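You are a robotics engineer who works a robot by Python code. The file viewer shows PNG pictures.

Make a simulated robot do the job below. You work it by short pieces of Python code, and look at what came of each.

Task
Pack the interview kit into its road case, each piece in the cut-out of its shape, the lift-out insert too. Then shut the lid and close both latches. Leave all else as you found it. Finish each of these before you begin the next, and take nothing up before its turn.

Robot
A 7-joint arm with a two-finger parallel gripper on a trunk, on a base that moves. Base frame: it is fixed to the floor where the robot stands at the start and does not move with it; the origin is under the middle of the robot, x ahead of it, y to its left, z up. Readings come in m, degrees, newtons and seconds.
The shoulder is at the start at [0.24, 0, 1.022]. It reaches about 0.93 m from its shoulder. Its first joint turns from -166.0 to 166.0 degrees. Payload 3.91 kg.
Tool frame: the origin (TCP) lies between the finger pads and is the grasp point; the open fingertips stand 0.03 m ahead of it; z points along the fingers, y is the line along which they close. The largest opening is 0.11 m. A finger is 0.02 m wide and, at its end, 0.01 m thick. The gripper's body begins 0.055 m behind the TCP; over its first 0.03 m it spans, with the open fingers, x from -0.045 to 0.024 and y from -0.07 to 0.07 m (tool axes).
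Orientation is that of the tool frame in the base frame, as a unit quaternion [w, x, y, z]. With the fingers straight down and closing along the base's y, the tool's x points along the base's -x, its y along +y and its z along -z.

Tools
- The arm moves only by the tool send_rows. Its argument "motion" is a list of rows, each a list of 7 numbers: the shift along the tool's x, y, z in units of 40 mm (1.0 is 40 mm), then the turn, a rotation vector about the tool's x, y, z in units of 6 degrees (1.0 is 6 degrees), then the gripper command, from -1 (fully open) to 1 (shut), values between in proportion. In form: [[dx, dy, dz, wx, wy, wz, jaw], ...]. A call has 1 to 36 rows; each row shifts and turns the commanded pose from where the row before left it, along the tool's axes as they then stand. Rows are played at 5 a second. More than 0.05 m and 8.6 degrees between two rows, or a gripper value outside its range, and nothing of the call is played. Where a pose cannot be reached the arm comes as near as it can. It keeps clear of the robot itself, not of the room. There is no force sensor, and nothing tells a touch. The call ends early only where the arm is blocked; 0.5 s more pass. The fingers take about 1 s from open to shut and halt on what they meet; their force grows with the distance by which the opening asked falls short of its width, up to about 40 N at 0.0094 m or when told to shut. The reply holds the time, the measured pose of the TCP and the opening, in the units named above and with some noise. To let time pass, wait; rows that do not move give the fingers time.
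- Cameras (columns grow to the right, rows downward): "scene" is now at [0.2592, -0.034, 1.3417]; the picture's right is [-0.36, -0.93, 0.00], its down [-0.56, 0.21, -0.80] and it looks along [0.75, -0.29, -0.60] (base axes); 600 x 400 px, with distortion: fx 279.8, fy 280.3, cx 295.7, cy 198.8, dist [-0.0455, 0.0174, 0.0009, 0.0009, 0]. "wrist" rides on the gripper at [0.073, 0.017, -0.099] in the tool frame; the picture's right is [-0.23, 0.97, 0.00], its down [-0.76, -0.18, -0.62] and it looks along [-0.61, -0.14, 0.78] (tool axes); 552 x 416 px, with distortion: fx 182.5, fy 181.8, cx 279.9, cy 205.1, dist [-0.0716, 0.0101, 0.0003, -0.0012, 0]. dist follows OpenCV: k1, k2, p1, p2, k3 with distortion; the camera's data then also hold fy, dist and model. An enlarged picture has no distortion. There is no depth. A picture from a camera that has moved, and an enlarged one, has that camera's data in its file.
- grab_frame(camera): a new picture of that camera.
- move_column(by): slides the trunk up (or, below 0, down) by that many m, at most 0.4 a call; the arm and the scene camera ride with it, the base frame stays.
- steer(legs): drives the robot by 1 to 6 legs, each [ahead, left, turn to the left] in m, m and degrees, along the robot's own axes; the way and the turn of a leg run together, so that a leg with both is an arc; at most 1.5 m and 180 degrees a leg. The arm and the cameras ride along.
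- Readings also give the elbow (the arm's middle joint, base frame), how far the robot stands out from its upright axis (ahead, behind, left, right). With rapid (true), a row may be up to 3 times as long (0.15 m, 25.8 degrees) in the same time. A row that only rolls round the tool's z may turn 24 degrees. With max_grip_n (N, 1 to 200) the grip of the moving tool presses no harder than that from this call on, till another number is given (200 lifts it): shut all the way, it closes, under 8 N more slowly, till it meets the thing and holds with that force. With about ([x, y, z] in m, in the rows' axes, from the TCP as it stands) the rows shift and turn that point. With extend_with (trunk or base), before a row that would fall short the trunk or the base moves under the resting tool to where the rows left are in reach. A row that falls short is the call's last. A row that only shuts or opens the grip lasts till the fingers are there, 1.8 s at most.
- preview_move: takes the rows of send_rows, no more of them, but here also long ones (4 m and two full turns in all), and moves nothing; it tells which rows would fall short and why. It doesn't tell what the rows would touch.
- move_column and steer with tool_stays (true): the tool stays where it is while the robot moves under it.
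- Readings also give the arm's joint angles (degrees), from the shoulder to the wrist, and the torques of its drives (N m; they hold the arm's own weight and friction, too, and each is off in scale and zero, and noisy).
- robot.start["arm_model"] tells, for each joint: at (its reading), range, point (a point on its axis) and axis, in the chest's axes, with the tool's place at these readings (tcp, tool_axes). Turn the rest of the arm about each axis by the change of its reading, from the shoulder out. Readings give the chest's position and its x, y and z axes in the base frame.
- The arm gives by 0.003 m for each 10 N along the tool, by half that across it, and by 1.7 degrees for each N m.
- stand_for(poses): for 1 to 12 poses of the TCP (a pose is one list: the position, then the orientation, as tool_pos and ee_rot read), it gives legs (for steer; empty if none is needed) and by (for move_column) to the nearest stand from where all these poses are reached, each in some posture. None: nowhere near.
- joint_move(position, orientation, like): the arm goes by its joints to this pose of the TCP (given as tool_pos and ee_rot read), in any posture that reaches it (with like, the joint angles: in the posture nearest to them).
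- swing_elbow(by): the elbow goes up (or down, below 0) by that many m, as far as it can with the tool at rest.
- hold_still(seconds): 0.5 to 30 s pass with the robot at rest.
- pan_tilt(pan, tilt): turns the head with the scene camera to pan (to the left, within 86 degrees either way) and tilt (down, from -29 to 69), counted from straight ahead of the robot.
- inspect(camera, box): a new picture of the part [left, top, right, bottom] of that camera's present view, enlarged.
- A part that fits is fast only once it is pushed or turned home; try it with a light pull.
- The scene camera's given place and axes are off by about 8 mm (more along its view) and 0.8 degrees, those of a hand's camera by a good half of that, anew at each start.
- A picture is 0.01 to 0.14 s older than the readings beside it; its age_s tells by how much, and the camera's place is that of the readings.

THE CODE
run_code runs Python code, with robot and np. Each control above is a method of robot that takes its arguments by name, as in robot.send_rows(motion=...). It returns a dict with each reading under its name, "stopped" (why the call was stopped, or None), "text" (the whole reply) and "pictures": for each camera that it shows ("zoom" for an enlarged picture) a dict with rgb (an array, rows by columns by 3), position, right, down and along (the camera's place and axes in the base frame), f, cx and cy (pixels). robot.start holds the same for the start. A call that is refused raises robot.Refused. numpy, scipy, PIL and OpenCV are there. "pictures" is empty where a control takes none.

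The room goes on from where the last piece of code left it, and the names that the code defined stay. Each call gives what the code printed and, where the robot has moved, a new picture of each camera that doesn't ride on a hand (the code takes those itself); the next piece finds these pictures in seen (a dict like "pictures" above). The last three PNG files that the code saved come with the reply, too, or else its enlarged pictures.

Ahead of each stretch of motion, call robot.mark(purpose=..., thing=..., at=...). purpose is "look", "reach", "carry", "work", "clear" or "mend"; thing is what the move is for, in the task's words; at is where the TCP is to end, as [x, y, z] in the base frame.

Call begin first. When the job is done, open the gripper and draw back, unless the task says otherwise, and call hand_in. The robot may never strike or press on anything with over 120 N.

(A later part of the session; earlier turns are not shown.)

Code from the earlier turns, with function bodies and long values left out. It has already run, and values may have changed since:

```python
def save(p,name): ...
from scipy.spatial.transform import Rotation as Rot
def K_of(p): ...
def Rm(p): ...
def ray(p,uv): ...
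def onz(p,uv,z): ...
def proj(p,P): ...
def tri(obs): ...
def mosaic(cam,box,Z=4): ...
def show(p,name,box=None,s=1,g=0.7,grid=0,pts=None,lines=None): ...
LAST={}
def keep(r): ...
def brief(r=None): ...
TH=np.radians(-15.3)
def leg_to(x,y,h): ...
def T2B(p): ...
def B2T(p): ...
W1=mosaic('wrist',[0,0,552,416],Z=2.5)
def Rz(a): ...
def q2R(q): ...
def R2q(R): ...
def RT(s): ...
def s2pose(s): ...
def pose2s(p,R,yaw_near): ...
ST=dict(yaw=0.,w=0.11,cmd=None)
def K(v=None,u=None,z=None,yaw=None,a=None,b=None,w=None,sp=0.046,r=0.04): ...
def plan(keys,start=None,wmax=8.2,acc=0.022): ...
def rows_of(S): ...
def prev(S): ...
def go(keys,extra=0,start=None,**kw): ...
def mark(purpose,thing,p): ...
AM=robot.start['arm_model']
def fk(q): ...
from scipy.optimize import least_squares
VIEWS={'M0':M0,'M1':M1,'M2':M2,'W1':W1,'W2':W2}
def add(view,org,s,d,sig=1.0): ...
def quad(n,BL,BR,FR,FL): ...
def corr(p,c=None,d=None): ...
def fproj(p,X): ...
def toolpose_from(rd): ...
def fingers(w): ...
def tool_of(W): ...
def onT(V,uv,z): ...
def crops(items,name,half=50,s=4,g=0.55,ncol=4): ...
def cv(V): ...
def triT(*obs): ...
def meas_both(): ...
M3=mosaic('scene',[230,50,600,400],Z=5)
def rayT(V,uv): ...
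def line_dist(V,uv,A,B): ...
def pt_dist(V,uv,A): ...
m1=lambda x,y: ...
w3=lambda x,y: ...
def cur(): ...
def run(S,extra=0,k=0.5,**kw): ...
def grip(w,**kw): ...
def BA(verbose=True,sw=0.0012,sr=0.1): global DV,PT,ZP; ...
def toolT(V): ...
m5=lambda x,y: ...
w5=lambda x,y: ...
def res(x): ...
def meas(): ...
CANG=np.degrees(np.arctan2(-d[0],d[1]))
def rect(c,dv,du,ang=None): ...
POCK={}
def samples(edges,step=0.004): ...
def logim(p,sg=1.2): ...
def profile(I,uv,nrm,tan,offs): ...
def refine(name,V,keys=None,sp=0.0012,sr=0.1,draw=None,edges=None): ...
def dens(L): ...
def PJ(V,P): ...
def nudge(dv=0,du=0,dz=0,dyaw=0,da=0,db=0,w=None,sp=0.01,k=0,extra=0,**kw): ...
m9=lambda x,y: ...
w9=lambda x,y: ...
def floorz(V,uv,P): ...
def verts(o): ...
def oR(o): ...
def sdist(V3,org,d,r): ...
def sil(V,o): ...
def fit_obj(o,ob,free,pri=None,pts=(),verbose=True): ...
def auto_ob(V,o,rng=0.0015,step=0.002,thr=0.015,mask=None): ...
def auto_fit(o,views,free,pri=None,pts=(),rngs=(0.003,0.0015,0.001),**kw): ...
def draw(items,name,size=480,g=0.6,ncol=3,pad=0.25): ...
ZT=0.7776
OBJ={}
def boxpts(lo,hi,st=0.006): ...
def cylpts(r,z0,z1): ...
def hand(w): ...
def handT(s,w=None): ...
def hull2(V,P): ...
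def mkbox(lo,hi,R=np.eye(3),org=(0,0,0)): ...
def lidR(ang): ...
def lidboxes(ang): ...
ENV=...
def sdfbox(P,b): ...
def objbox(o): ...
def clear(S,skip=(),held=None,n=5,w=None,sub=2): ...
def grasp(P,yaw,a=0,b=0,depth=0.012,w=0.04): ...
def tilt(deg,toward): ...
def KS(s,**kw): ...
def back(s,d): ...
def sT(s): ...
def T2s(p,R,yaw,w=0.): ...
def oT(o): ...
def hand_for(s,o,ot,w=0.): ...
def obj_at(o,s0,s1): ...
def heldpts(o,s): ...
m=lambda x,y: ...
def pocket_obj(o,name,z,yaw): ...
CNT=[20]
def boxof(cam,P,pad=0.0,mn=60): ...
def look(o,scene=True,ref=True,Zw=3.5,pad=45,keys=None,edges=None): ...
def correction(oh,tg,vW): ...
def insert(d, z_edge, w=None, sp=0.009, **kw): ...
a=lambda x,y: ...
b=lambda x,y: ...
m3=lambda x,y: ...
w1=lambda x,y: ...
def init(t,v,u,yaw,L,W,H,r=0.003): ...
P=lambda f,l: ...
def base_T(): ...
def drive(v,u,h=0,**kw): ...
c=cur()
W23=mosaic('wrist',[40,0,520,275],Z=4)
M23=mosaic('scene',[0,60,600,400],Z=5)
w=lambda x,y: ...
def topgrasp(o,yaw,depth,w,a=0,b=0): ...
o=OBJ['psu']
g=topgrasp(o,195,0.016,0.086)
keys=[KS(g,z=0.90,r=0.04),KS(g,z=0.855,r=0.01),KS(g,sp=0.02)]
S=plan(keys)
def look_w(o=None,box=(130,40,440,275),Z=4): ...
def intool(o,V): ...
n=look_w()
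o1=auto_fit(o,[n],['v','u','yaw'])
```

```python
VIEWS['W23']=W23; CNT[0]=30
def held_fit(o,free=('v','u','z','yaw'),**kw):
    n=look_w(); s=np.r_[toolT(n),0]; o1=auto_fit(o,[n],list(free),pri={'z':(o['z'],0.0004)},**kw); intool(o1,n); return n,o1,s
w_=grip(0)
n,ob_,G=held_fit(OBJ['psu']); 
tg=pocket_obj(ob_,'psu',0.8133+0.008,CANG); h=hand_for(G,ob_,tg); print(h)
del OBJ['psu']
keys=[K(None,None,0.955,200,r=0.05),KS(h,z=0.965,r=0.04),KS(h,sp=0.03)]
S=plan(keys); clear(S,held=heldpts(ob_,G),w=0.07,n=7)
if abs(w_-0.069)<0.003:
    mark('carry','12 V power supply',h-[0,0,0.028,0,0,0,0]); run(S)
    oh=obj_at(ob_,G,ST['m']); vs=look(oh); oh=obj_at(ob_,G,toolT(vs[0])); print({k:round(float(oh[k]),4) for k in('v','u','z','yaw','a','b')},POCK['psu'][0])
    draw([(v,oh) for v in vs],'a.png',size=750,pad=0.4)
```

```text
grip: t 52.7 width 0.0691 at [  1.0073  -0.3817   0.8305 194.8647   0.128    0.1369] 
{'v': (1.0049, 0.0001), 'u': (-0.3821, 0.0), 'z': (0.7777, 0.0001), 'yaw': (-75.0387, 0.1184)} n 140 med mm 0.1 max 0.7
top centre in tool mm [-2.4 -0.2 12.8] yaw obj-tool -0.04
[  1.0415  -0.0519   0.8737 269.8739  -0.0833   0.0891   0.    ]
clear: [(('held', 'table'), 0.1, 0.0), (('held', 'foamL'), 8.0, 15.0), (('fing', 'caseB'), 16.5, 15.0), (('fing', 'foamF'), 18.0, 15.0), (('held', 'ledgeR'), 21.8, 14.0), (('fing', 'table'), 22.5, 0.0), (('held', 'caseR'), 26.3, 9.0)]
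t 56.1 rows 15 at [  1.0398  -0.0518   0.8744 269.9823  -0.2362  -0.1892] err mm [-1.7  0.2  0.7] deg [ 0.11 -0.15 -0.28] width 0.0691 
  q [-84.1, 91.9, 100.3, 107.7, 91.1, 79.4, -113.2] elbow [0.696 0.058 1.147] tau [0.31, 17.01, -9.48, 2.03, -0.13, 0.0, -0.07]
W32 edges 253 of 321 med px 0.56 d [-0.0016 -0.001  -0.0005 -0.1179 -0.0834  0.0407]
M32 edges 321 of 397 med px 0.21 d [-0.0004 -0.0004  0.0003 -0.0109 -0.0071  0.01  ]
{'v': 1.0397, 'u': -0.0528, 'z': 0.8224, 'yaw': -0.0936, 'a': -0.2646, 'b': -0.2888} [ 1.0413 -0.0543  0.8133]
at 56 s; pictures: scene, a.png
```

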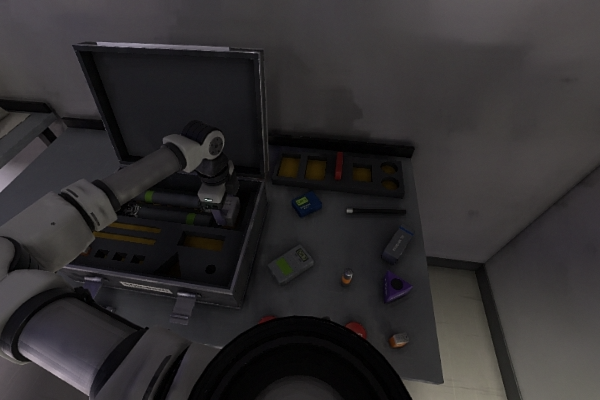

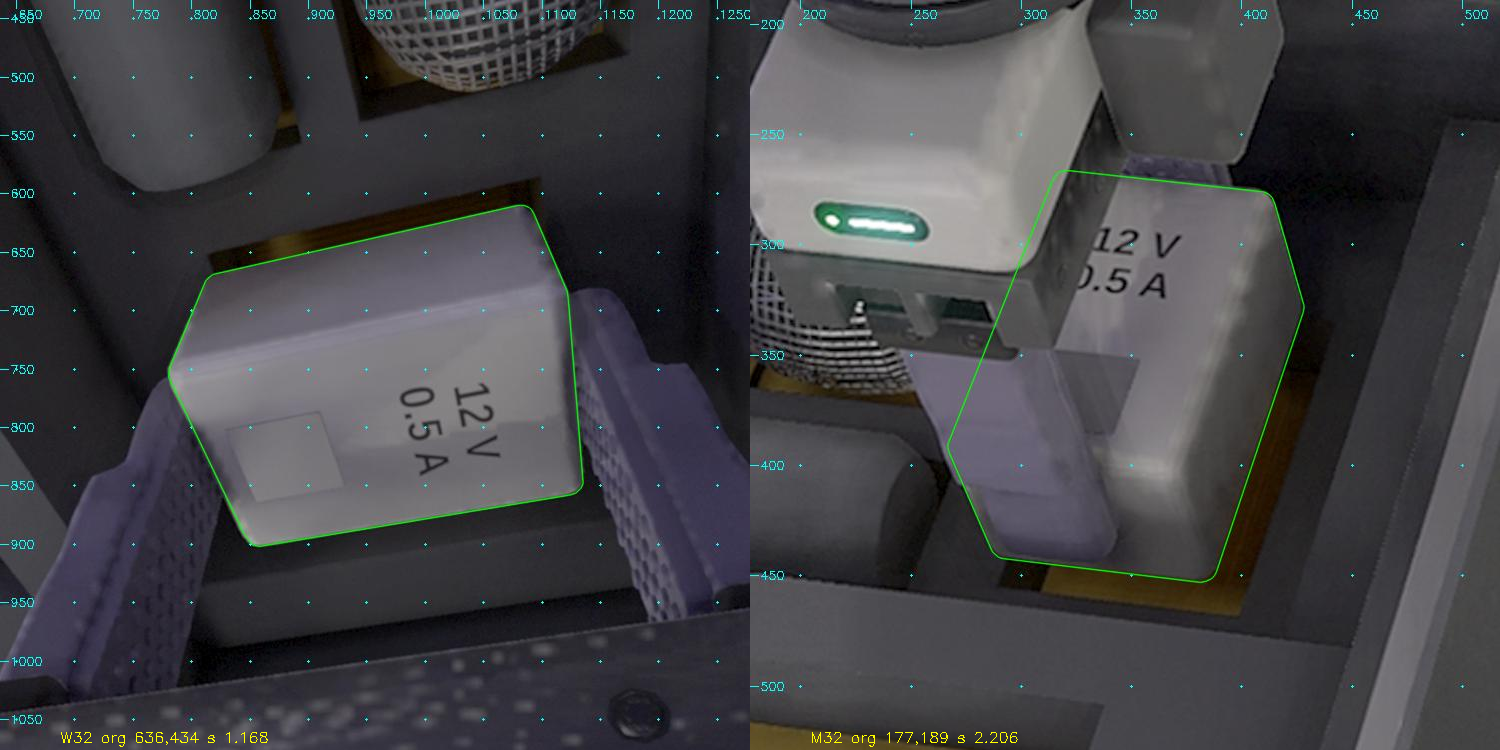

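```python
def pr(o,keys=('v','u','z','yaw','a','b')): print({k:round(float(o.get(k,0)),4) for k in keys})
oh=auto_fit(oh,vs,['v','u','z','yaw'],pri={'yaw':(oh['yaw'],0.3)},rngs=(0.0015,0.001))
tg=pocket_obj(oh,'psu',0.7936,CANG); d=correction(oh,tg,vs[0]); s0=np.r_[toolT(vs[0]),0]
insert(d,oh['z']-0.8133)
vs=look(tg); ot=obj_at(oh,s0,np.r_[toolT(vs[0]),0]); pr(ot); draw([(v,ot) for v in vs],'a.png',size=600,pad=0.4)
MI=mosaic('scene',[250,135,425,240],Z=6); refine('MI',MI); show(MI,'b.png',None,1.45,g=0.55,grid=50)
```

```text
{'v': (1.0396, 0.0), 'u': (-0.0526, 0.0), 'z': (0.8228, 0.0), 'yaw': (-0.0451, 0.083)} n 249 med mm 0.08 max 0.9
delta mm [  2.   -2.  -29.2] deg [-0.12  0.26  0.29]
t 57.3 rows 4 at [  1.0424  -0.0529   0.8466 269.8507   0.0843   0.4289] err mm [-0.3  1.   1.7] deg [ 0.04 -0.02  0.19] width 0.0691 
  q [-82.6, 90.0, 103.1, 106.0, 93.6, 77.8, -113.5] elbow [0.71  0.055 1.133] tau [0.34, 15.64, -8.09, 1.8, 0.07, -0.3, -0.05]
W33 edges 188 of 233 med px 0.45 d [-0.0003 -0.0015 -0.0006 -0.0154  0.078   0.0544]
M33 edges 299 of 392 med px 0.16 d [-0.0006 -0.0014  0.0006 -0.0972  0.0054  0.0051]
{'v': 1.0427, 'u': -0.0541, 'z': 0.7944, 'yaw': -0.0583, 'a': 0.1181, 'b': 0.1769}
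MI edges 31 of 31 med px 0.06 d [-0.0002 -0.0001 -0.      0.0097 -0.0227  0.0051]
at 57 s; pictures: scene, a.png, b.png
```

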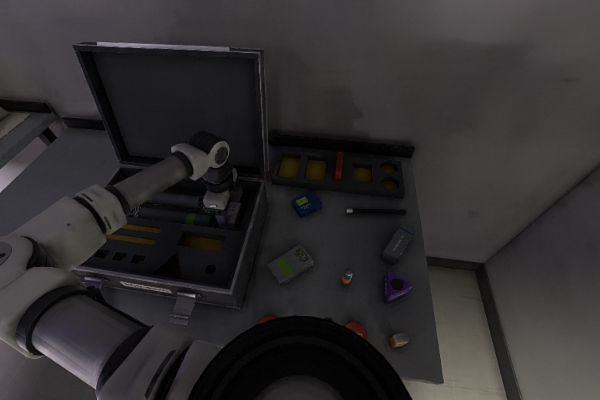

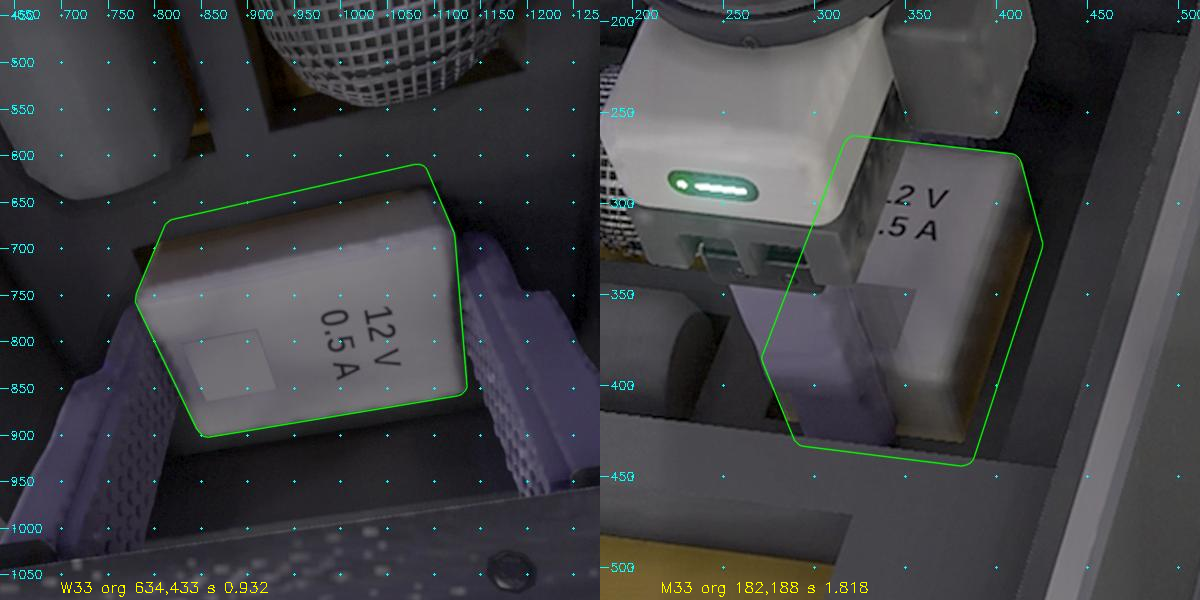

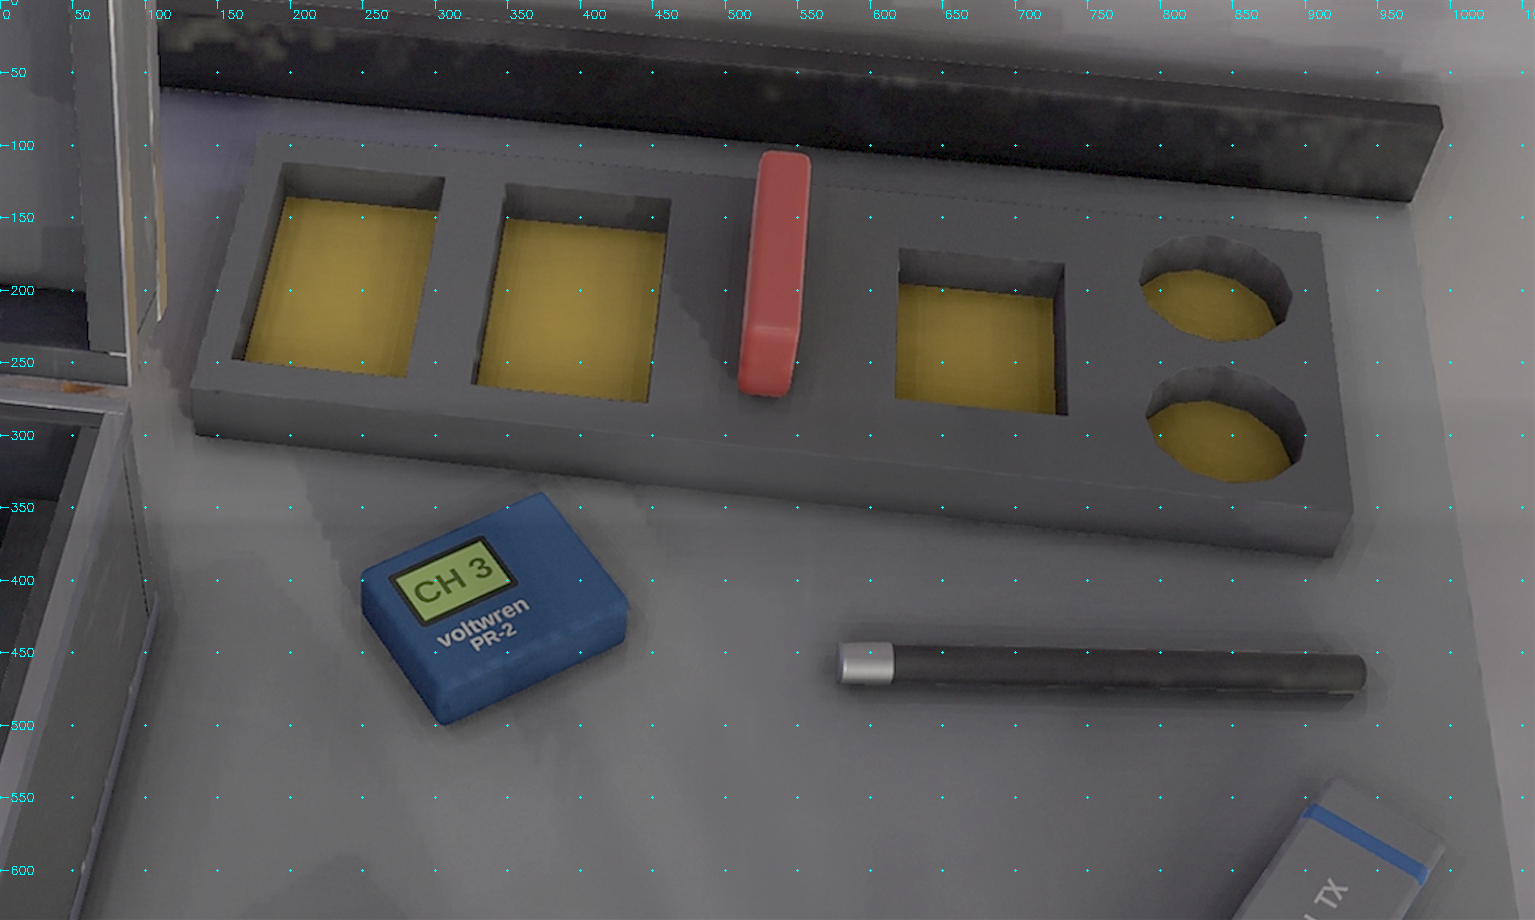

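```python
mi=lambda x,y:('MI',np.array([x,y])/1.45)
ZI=0.804
I_={'out':[(258,132),(1320,232),(1354,511),(191,386)],'p1':[(282,162),(445,178),(405,377),(231,360)],'p2':[(505,183),(671,199),(648,403),(470,384)],'rx':[(899,248),(1065,263),(1068,416),(894,398)]}
IP={k:onT('MI',np.array(v)/1.45,ZI) for k,v in I_.items()}
dd=np.sum([IP['out'][0]-IP['out'][1],IP['out'][3]-IP['out'][2],IP['p1'][0]-IP['p2'][1],IP['p1'][3]-IP['p2'][2]],0); IANG=np.degrees(np.arctan2(-dd[0],dd[1])); IC=IP['out'].mean(0); print('ang',IANG,'centre',IC)
ILOC={}
for k,Pp in IP.items():
    Q=(Pp-IC)@Rz(IANG); ILOC[k]=(Q.mean(0),(Q[0,0]+Q[1,0]-Q[2,0]-Q[3,0])/2,(Q[0,1]+Q[3,1]-Q[1,1]-Q[2,1])/2); print(k,Q.mean(0),np.round(ILOC[k][1:],4))
for k,pts in{'rB':[(1140,277),(1293,295),(1205,235),(1228,342),(1160,245),(1275,260),(1270,333),(1165,318)],'rF':[(1146,411),(1306,432),(1213,366),(1238,482),(1168,376),(1285,391),(1283,472),(1172,455)]}.items():
    Q=(onT('MI',np.array(pts)/1.45,ZI)-IC)@Rz(IANG); s=least_squares(lambda x:np.linalg.norm(Q[:,:2]-x[:2],axis=1)-x[2],[*Q.mean(0)[:2],.025]); ILOC[k]=(np.r_[s.x[:2],0],2*s.x[2],2*s.x[2]); print(k,s.x,(s.fun*1000).round(1))
print('bottom',floorz('MI',mi(196,434)[1],IP['out'][3]),floorz('MI',mi(1333,559)[1],IP['out'][2]))
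print('floors',floorz('MI',mi(286,197)[1],IP['p1'][0]),floorz('MI',mi(506,218)[1],IP['p2'][0]),floorz('MI',mi(899,283)[1],IP['rx'][0]))
print('round floor',onT('MI',mi(1195,269)[1],ZI),onT('MI',mi(1195,269)[1],0.788),onT('MI',mi(1205,235)[1],ZI))
hd=dict(t='box',v=1.2646,u=-0.333,z=ZI,yaw=0,L=0.09,W=0.018,H=0.034,r=0.004)
hd=fit_obj(hd,P(mi,[(785,151),(757,200),(742,330),(765,395),(797,350),(808,220)])+P(a,[(485,106),(425,155),(480,340),(590,452),(655,395),(600,228)])+P(b,[(635,69),(600,120),(635,240),(705,312),(742,260),(705,135)]),['v','u','yaw','L','W','H'])
hd=auto_fit(hd,['MI','M3','M0','W2'],['v','u','yaw','L','W','H'],rngs=(0.002,0.001)); print((np.array([hd['v'],hd['u'],ZI])-IC)@Rz(IANG))
draw([('MI',hd),('M3',hd),('W2',hd)],'a.png',size=400)
# the bay
print('step',PT['F_stepR'],'rim',[PT[k] for k in('R_BL','R_BR','R_FR','R_FL')],'ledge',PT['ledgeL'])
show(M3,'b.png',[180,740,420,1060],3,g=0.5,grid=50); show(M3,'c.png',[880,680,1140,1010],3,g=0.5,grid=50)
```

```text
ang -0.24494867542136814 centre [ 1.2653 -0.331   0.804 ]
out [0. 0. 0.] [0.1329 0.3948]
p1 [-0.0004  0.1546  0.    ] [0.1025 0.062 ]
p2 [-0.0002  0.0698  0.    ] [0.1027 0.0621]
rx [-0.0001 -0.0751  0.    ] [0.0746 0.0594]
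rB [ 0.0328 -0.1585  0.0269] [ 0.3 -0.3 -0.3  0.3  0.1  0.4 -0.  -0.4]
rF [-0.0326 -0.1582  0.0266] [ 0.5 -0.2 -0.5  0.3  0.1  0.4 -0.  -0.5]
bottom [ 1.2001 -0.1337  0.7787] [ 1.1975 -0.5287  0.7786]
floors [ 1.3173 -0.146   0.786 ] [ 1.3171 -0.2309  0.7861] [ 1.3017 -0.3791  0.7867]
round floor [ 1.3056 -0.4824  0.804 ] [ 1.3225 -0.4871  0.788 ] [ 1.3239 -0.4869  0.804 ]
{'v': (1.2662, 0.0003), 'u': (-0.3316, 0.0002), 'yaw': (-0.5058, 0.3584), 'L': (0.0905, 0.0006), 'W': (0.0183, 0.0003), 'H': (0.0354, 0.0005)} n 18 med mm 0.37 max 0.6
{'v': (1.2659, 0.0001), 'u': (-0.3313, 0.0), 'yaw': (-0.0829, 0.0506), 'L': (0.0897, 0.0001), 'W': (0.018, 0.0001), 'H': (0.036, 0.0001)} n 437 med mm 0.18 max 0.7
[ 0.0005 -0.0002  0.    ]
step [ 0.9724 -0.1242  0.8628] rim [array([1.1169, 0.281 , 0.8828]), array([ 1.1159, -0.1305,  0.8828]), array([ 0.8245, -0.1297,  0.8828]), array([0.826 , 0.2817, 0.8828])] ledge [1.1098 0.2502 0.8459]
at 57 s; pictures: a.png, b.png, c.png
```

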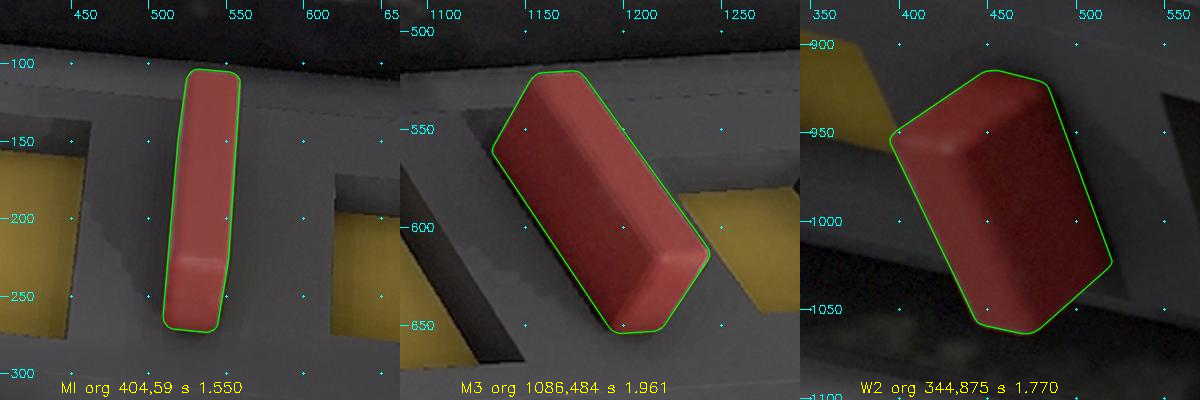

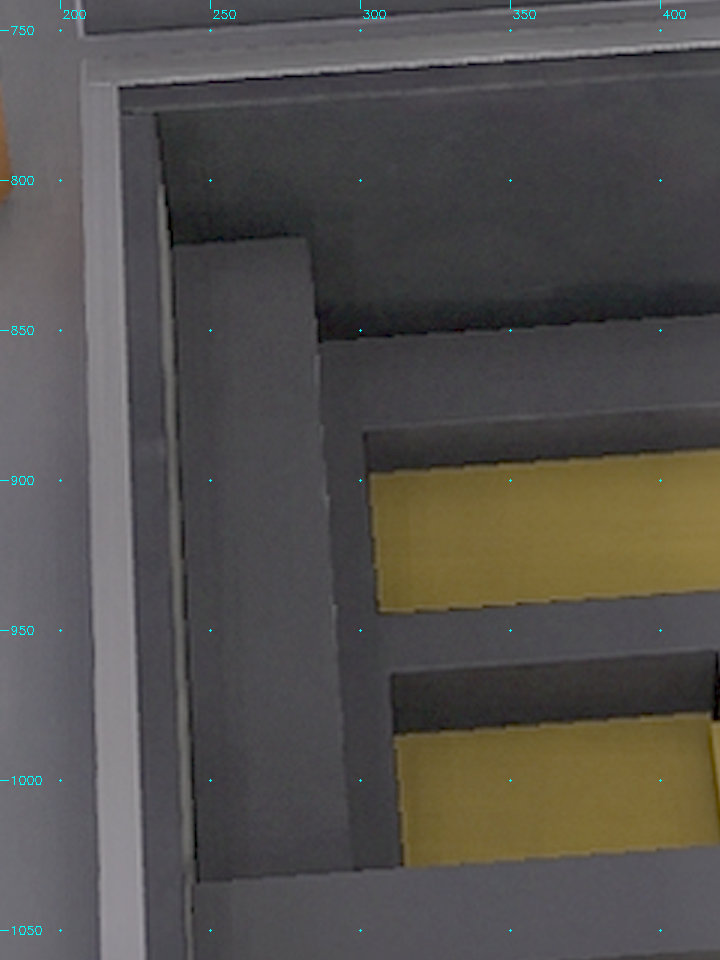

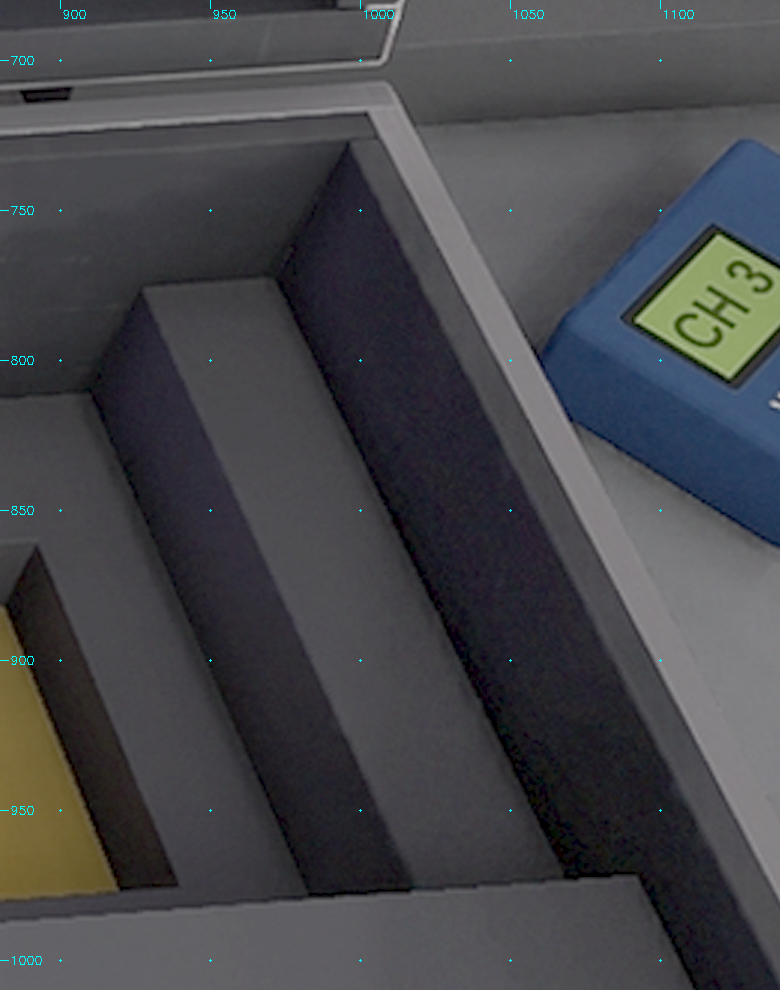

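```python
bl=onT('M3',np.array([180,740])+np.array([157,113])/3,0.8826); br=onT('M3',np.array([880,680])+np.array([351,141])/3,0.8826)
sl=onT('M3',np.array([180,740])+np.array([190,884])/3,0.8628); sr=onT('M3',np.array([880,680])+np.array([638,875])/3,0.8628)
print(bl,br,sl,sr,onT('M3',np.array([880,680])+np.array([[276,276],[143,287]])/3,0.8459))
BAY=np.mean([bl,br,sl,sr],0); print('bay centre',BAY,'size',(bl+br-sl-sr)[0]/2,(bl+sl-br-sr)[1]/2)
INS=dict(t='box',v=IC[0]+0.0003,u=IC[1],z=ZI-0.026,yaw=IANG,L=0.1329,W=0.3948,H=0.026,r=0.0003); OBJ['ins']=INS; OBJ['handle']=hd
OBJ['ant2']=fit_obj(dict(t='rod',v=1.135,u=-.445,z=ZT,yaw=-84,L=.17,W=.0135,H=.0135,r=.001),P(mi,[(865,643),(865,685),(1100,649),(1100,689),(1340,655),(1340,694),(839,663),(1366,672)])+[a(1200,715),a(1200,765),a(1450,680),a(1450,727)],['v','u','yaw','L','W'])
OBJ['ant2']=auto_fit(OBJ['ant2'],['MI','M3'],['v','u','yaw','L','W'],rngs=(0.0015,0.001)); draw([('MI',OBJ['ant2']),('M3',OBJ['ant2'])],'a.png',size=700,pad=0.05)
# battery 4 sightings through the hinge gap
for V,q in(('M2',(1483,724)),('M3',(815,715)),('W2',(906,1026)),('M23',(1347,607)),('MI',np.array([75,388])/1.45),('M0',(1530,606))):
    print(V,[onT(V,q,z)[:2].round(3) for z in(0.778,0.79,0.80,0.81,0.82)])
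def armpts(q=None,rd=None):
    rd=rd or LAST; t,R,Pj,A=fk(rd['joint angles'] if q is None else q); C=np.array(rd['chest axes']).T; return B2T(np.array(rd['chest position'])+Pj@C.T)
print(armpts())
```

```text
[1.1103 0.2744 0.8826] [ 1.1093 -0.1249  0.8826] [0.9733 0.2752 0.8628] [ 0.9723 -0.1241  0.8628] [[ 1.1095 -0.1243  0.8459]
 [ 1.1091 -0.0996  0.8459]]
bay centre [1.0413 0.0751 0.8727] size 0.13697498916454398 0.3993394490225391
{'v': (1.1361, 0.0003), 'u': (-0.4477, 0.0002), 'yaw': (-83.6331, 0.1789), 'L': (0.1678, 0.0005), 'W': (0.0129, 0.0004)} n 12 med mm 0.38 max 3.2
{'v': (1.1366, 0.0), 'u': (-0.448, 0.0001), 'yaw': (-83.896, 0.0307), 'L': (0.1676, 0.0002), 'W': (0.012, 0.0)} n 350 med mm 0.32 max 1.2
M2 [array([ 1.213, -0.085]), array([ 1.203, -0.078]), array([ 1.194, -0.073]), array([ 1.186, -0.068]), array([ 1.177, -0.063])]
M3 [array([ 1.217, -0.088]), array([ 1.206, -0.082]), array([ 1.198, -0.076]), array([ 1.189, -0.071]), array([ 1.18 , -0.066])]
W2 [array([ 1.254, -0.105]), array([ 1.239, -0.101]), array([ 1.227, -0.098]), array([ 1.215, -0.095]), array([ 1.202, -0.092])]
M23 [array([ 1.218, -0.089]), array([ 1.207, -0.093]), array([ 1.198, -0.096]), array([ 1.189, -0.099]), array([ 1.181, -0.103])]
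MI [array([ 1.217, -0.086]), array([ 1.206, -0.089]), array([ 1.197, -0.093]), array([ 1.188, -0.096]), array([ 1.18 , -0.099])]
M0 [array([ 1.33 , -0.069]), array([ 1.307, -0.067]), array([ 1.288, -0.065]), array([ 1.269, -0.064]), array([ 1.25 , -0.062])]
[[ 0.628  -0.2984  1.2404]
 [ 0.628  -0.2984  1.1404]
 [ 0.6416 -0.1912  1.1404]
 [ 0.7072  0.0545  1.1324]
 [ 0.8239  0.0419  1.1051]
 [ 1.0429 -0.0537  1.0519]
 [ 1.0424 -0.0537  0.9819]]
at 57 s; pictures: a.png
```

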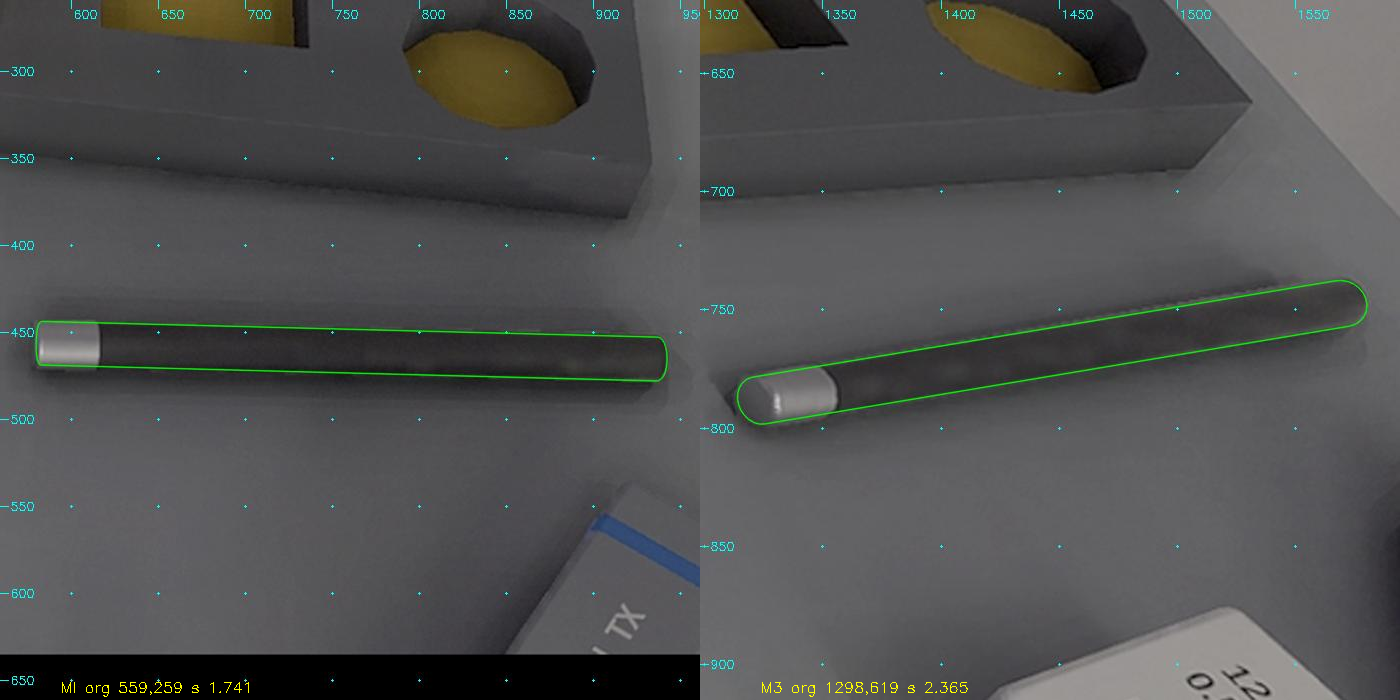

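```python
RNG=np.array(AM['range'])
def ik_path(S,q0=None,chest=None,verbose=True):
    q=np.array(LAST['joint angles'] if q0 is None else q0,float); C=np.array(LAST['chest axes']).T; cp=np.array(LAST['chest position']) if chest is None else T2B(chest); out=[];errs=[]
    for s in np.atleast_2d(S):
        p,R=s2pose(s); p=C.T@(p-cp); R=C.T@R
        for it in range(25):
            t,Rt,Pj,A=fk(q); e=np.r_[p-t,0.25*Rot.from_matrix(R@Rt.T).as_rotvec()]
            if np.linalg.norm(e)<3e-4: break
            J=np.vstack([np.cross(A,t-Pj).T,0.25*A.T]); Wt=np.diag(np.clip(np.minimum(q-RNG[:,0],RNG[:,1]-q)/15,0.02,1))
            q=np.clip(q+np.clip(np.degrees(Wt@J.T@np.linalg.solve(J@Wt@J.T+1e-4*np.eye(6),e)),-10,10),RNG[:,0],RNG[:,1])
        out.append(q.copy());errs.append(np.linalg.norm(e))
    if verbose: print('ik end q',out[-1].round(0),'max err',np.round(max(errs),4))
    return np.array(out),cp
def armclear(S,q0=None,chest=None,n=3,skip=()):
    Q,cp=ik_path(S,q0,chest); C=np.array(LAST['chest axes']).T; best={}
    for i,q in enumerate(Q):
        Pj=B2T(cp+fk(q)[2]@C.T); parts={'upper':(np.linspace(Pj[1],Pj[3],8),0.06),'elbow':(np.linspace(Pj[3],Pj[4],4),0.075),'fore':(np.linspace(Pj[4],Pj[5],10),0.048)}
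        for hk,(Pp,r) in parts.items():
            for k,b in ENV.items():
                if k in skip: continue
                d=sdfbox(Pp,b).min()-r
                if d<best.get((hk,k),(9,))[0]: best[(hk,k)]=(d,i)
    print('arm:',[(k,round(float(v[0])*1000),v[1]) for k,v in sorted(best.items(),key=lambda x:x[1][0])[:n]],'elbow end',Pj[3].round(3)); return Q
g=np.array([1.2658,-0.3312,ZI+0.036-0.027+0.03,179.8,0,0,0.036])
c=cur(); c[6]=0.078
keys=[K(z=0.89,sp=0.03,r=0.01),K(1.035,-0.07,0.965,262,r=0.05),K(1.07,-0.31,0.97,210,0,0,0.05,r=0.09),KS(g,z=0.94,r=0.05),KS(g,z=0.87,r=0.01),KS(g,sp=0.02)]
S=plan(keys,start=c); clear(S,n=6); Q=armclear(S); prev(S)
h=np.array([BAY[0],BAY[1],g[2]+(0.8826+0.008-INS['z']),179.83,0,0,0])
keys2=[K(1.268,-0.340,0.875,sp=0.025,r=0.015),K(1.265,-0.372,0.975,r=0.04),K(1.02,-0.36,0.985,r=0.06),K(1.02,0.065,0.985,r=0.04),KS(h,sp=0.02)]
g0=g.copy();g0[6]=0
S2=plan(keys2,start=g0); clear(S2,skip=['ins','handle'],held=heldpts(INS,g0),w=0.018,n=8); armclear(S2,q0=Q[-1]);
```

```text
clear: [(('fing', 'foamL'), 1.3, 0.0), (('fing', 'handle'), 8.9, 16.0), (('fing', 'ins'), 9.0, 17.0), (('fing', 'caseB'), 9.3, 0.0), (('fing', 'foamF'), 15.0, 1.5), (('body', 'caseB'), 17.1, 0.0)]
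ik end q [-29.  85.  98.  65.  91.  81. -36.] max err 0.0002
arm: [(('elbow', 'lidR'), 38, 17), (('fore', 'lidR'), 52, 17), (('elbow', 'lidF'), 61, 14)] elbow end [ 0.957 -0.152  1.107]
17 rows: every row is in reach
clear: [(('held', 'table'), 0.4, 0.0), (('held', 'caseB'), 7.6, 20.0), (('held', 'caseL'), 7.7, 20.0), (('held', 'caseR'), 7.8, 20.0), (('held', 'lidB'), 18.9, 20.0), (('held', 'lidL'), 19.0, 20.0), (('held', 'lidR'), 19.5, 20.0), (('held', 'rx'), 26.1, 0.0)]
ik end q [-87.  92.  89.  90.  88.  91.  -3.] max err 0.0002
arm: [(('elbow', 'lidR'), 38, 0), (('fore', 'lidR'), 52, 0), (('elbow', 'lidF'), 62, 3)] elbow end [0.68  0.059 1.155]
at 57 s; pictures: scene
```

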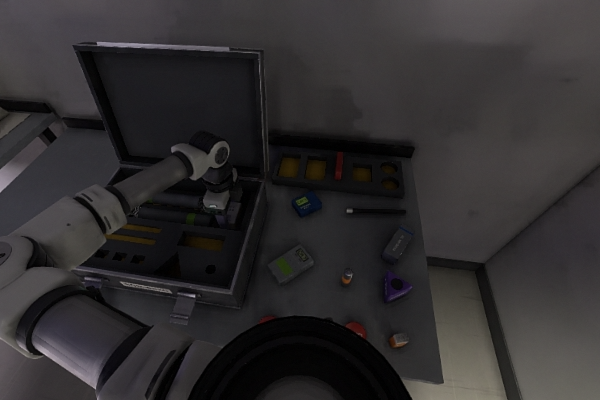

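```python
mark('clear','12 V power supply',[1.035,-0.07,0.965]); grip(0.078)
mark('reach','lift-out insert',g)
go([K(z=0.89,sp=0.03,r=0.01),K(1.035,-0.07,0.965,262,r=0.05),K(1.07,-0.31,0.97,210,0,0,0.05,r=0.09),KS(g,v=1.255,z=0.955,r=0.02),KS(g,z=0.925)])
n=look_w(box=(0,0,552,300),Z=4); WB4=n; show(VIEWS[n],'a.png',None,0.6,g=0.55,grid=200)
MC=mosaic('scene',[60,170,290,330],Z=6); refine('MC',MC); show(MC,'b.png',None,1,g=0.55,grid=100)
```

```text
grip: t 58.1 width 0.0782 at [  1.0427  -0.0523   0.846  269.8709  -0.0486   0.1015] 
t 62.0 rows 16 at [  1.2661  -0.3293   0.9255 179.8278   0.0575   0.144 ] err mm [0.3 1.9 0.5] deg [0.03 0.06 0.14] width 0.04 
  q [-30.5, 92.3, 95.0, 67.5, 86.0, 86.4, -36.4] elbow [ 0.954 -0.145  1.151] tau [0.71, 21.14, -8.44, 0.92, -0.15, 0.12, -0.02]
MC edges 768 of 994 med px 0.23 d [-0.0005 -0.0001  0.0008  0.0125 -0.0145  0.0131]
at 62 s; pictures: scene, a.png, b.png
```

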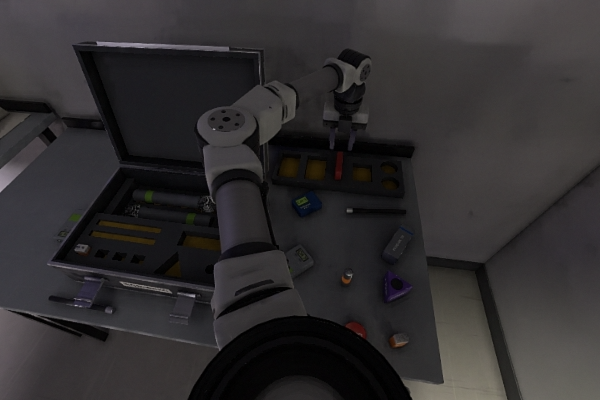

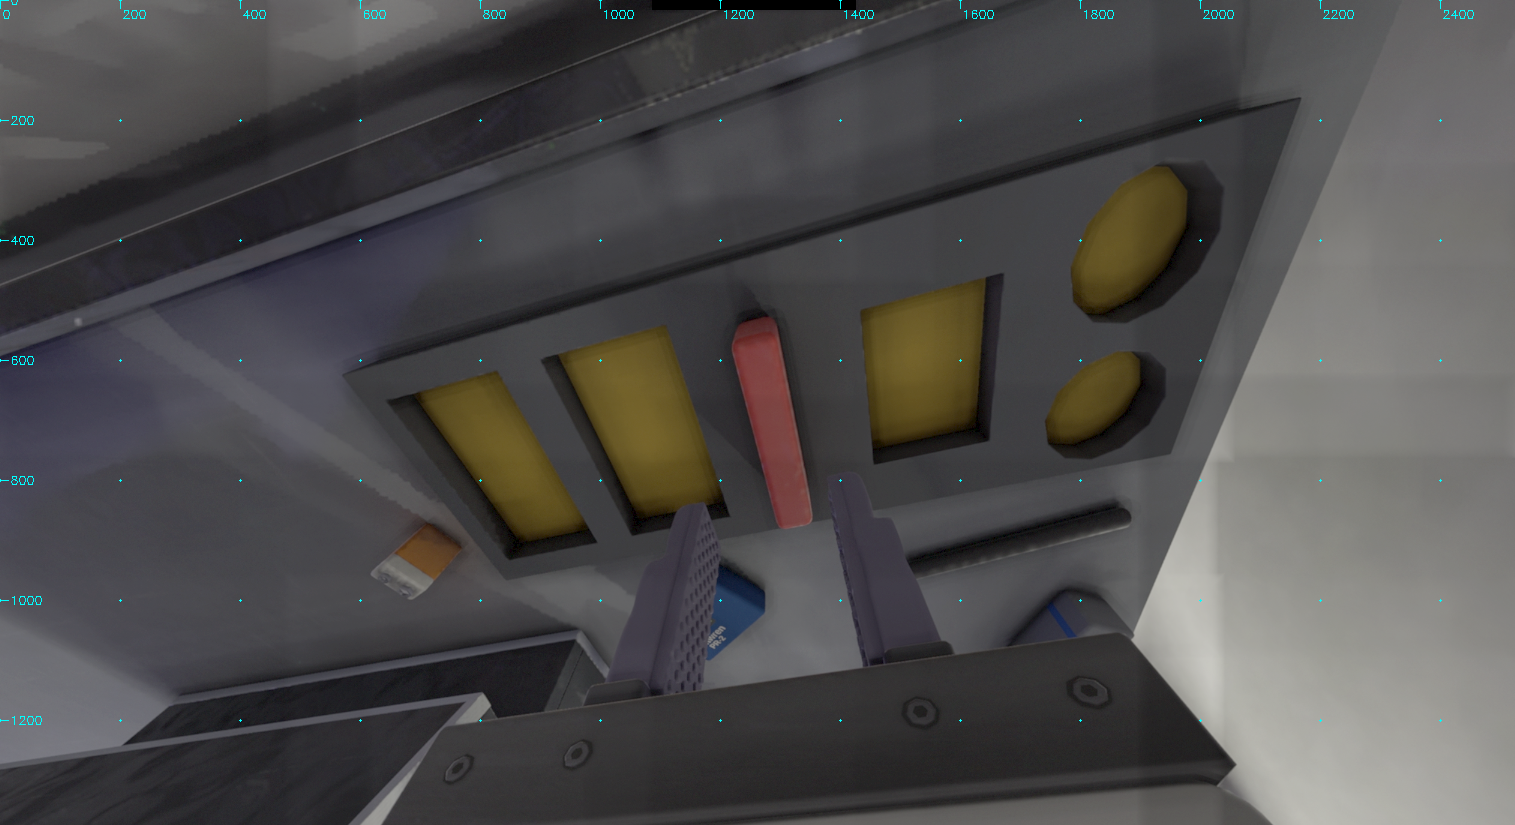

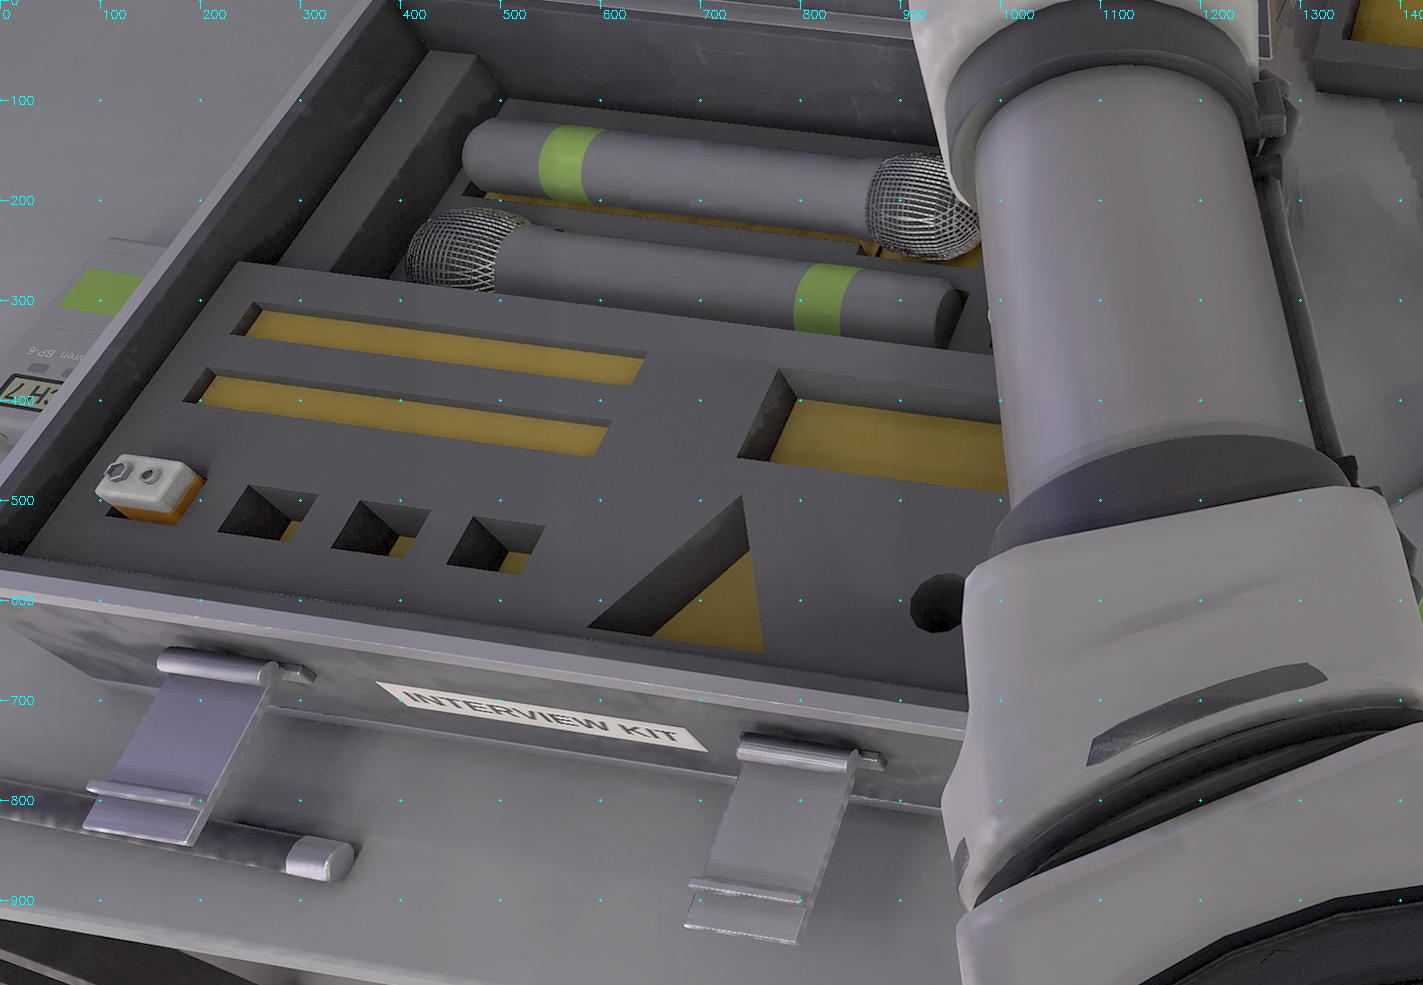

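```python
def ins_edges(o):
    R=oR(o); c=np.array([o['v'],o['u'],o['z']])+R@[0,0,o['H']]; E=[]
    for k in('p1','p2','rx','out'):
        l,dv,du=ILOC[k]; E.append((l+np.array([[dv/2,du/2,0],[dv/2,-du/2,0],[-dv/2,-du/2,0],[-dv/2,du/2,0],[dv/2,du/2,0]]))@R.T+c)
    for k in('rB','rF'):
        l,dv,du=ILOC[k]; t=np.linspace(0,2*np.pi,25); E.append((l+np.c_[np.cos(t),np.sin(t),0*t]*dv/2)@R.T+c)
    return E
refine(WB4,VIEWS[WB4],edges=ins_edges(INS),sp=0.0015,draw='a.png'); print(toolT(WB4),ST['m'],ST['cmd'])
wb=lambda x,y:(WB4,np.array([x,y])/0.6)
b4=fit_obj(dict(OBJ['bat2'],v=1.23,u=-.09,yaw=20),P(wb,[(385,560),(410,535),(440,532),(455,556),(430,585),(390,589)]),['v','u','yaw'])
b4=auto_fit(b4,[WB4],['v','u','yaw'],rngs=(0.003,0.0015,0.001)); OBJ['bat4']=b4
ball=lambda v,u,z:dict(t='box',v=v,u=u,z=z-0.0245,yaw=0,L=.0491,W=.0491,H=.0491,r=.0245)
mB=auto_fit(ball(1.071,0.016,0.82),['M11','MC','M32','W32','W33'],['v','u','z'],rngs=(0.003,0.0015)); print('head B z',mB['z']+.0245)
mA=auto_fit(ball(1.013,0.214,0.82),['M11','MC','W9'],['v','u','z'],rngs=(0.003,0.0015)); print('head A z',mA['z']+.0245)
rodB=dict(t='rod',v=1.0715,u=0.145,z=0.802,yaw=90,L=0.19,W=0.036,H=0.036,r=0.004)
ob=[x for V in('M11','MC') for x in auto_ob(V,rodB,0.003) if onT(V,x[1],0.82)[1]>0.08]; rodB=fit_obj(rodB,ob,['v','u','z'])
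draw([(WB4,b4),('MC',rodB),('M11',rodB),('W32',mB),('MC',mB),('W9',mA)],'b.png',size=480,pad=0.15)
```

```text
W34 edges 503 of 534 med px 0.32 d [-0.001   0.0008  0.0006  0.2595  0.0302 -0.0195]
[  1.2664  -0.3285   0.9254 179.903    0.0584  -0.0755] [  1.2661  -0.3293   0.9255 179.8278   0.0575   0.144 ] [  1.2659  -0.3303   0.9253 179.8139   0.0287   0.072    0.036 ]
{'v': (1.225, 0.0003), 'u': (-0.0843, 0.0004), 'yaw': (18.1958, 2.4309)} n 6 med mm 0.29 max 0.5
{'v': (1.2257, 0.0001), 'u': (-0.0861, 0.0001), 'yaw': (20.6618, 0.5586)} n 84 med mm 0.44 max 1.0
{'v': (1.0715, 0.0), 'u': (0.0157, 0.0), 'z': (0.7944, 0.0001)} n 413 med mm 0.45 max 2.2
head B z 0.8189365713128424
{'v': (1.0134, 0.0001), 'u': (0.2142, 0.0001), 'z': (0.7936, 0.0001)} n 221 med mm 0.75 max 2.1
head A z 0.8181136591808513
{'v': (1.0736, 0.0001), 'u': (0.1454, 0.0001), 'z': (0.799, 0.0002)} n 356 med mm 0.32 max 2.8
at 62 s; pictures: a.png, b.png
```

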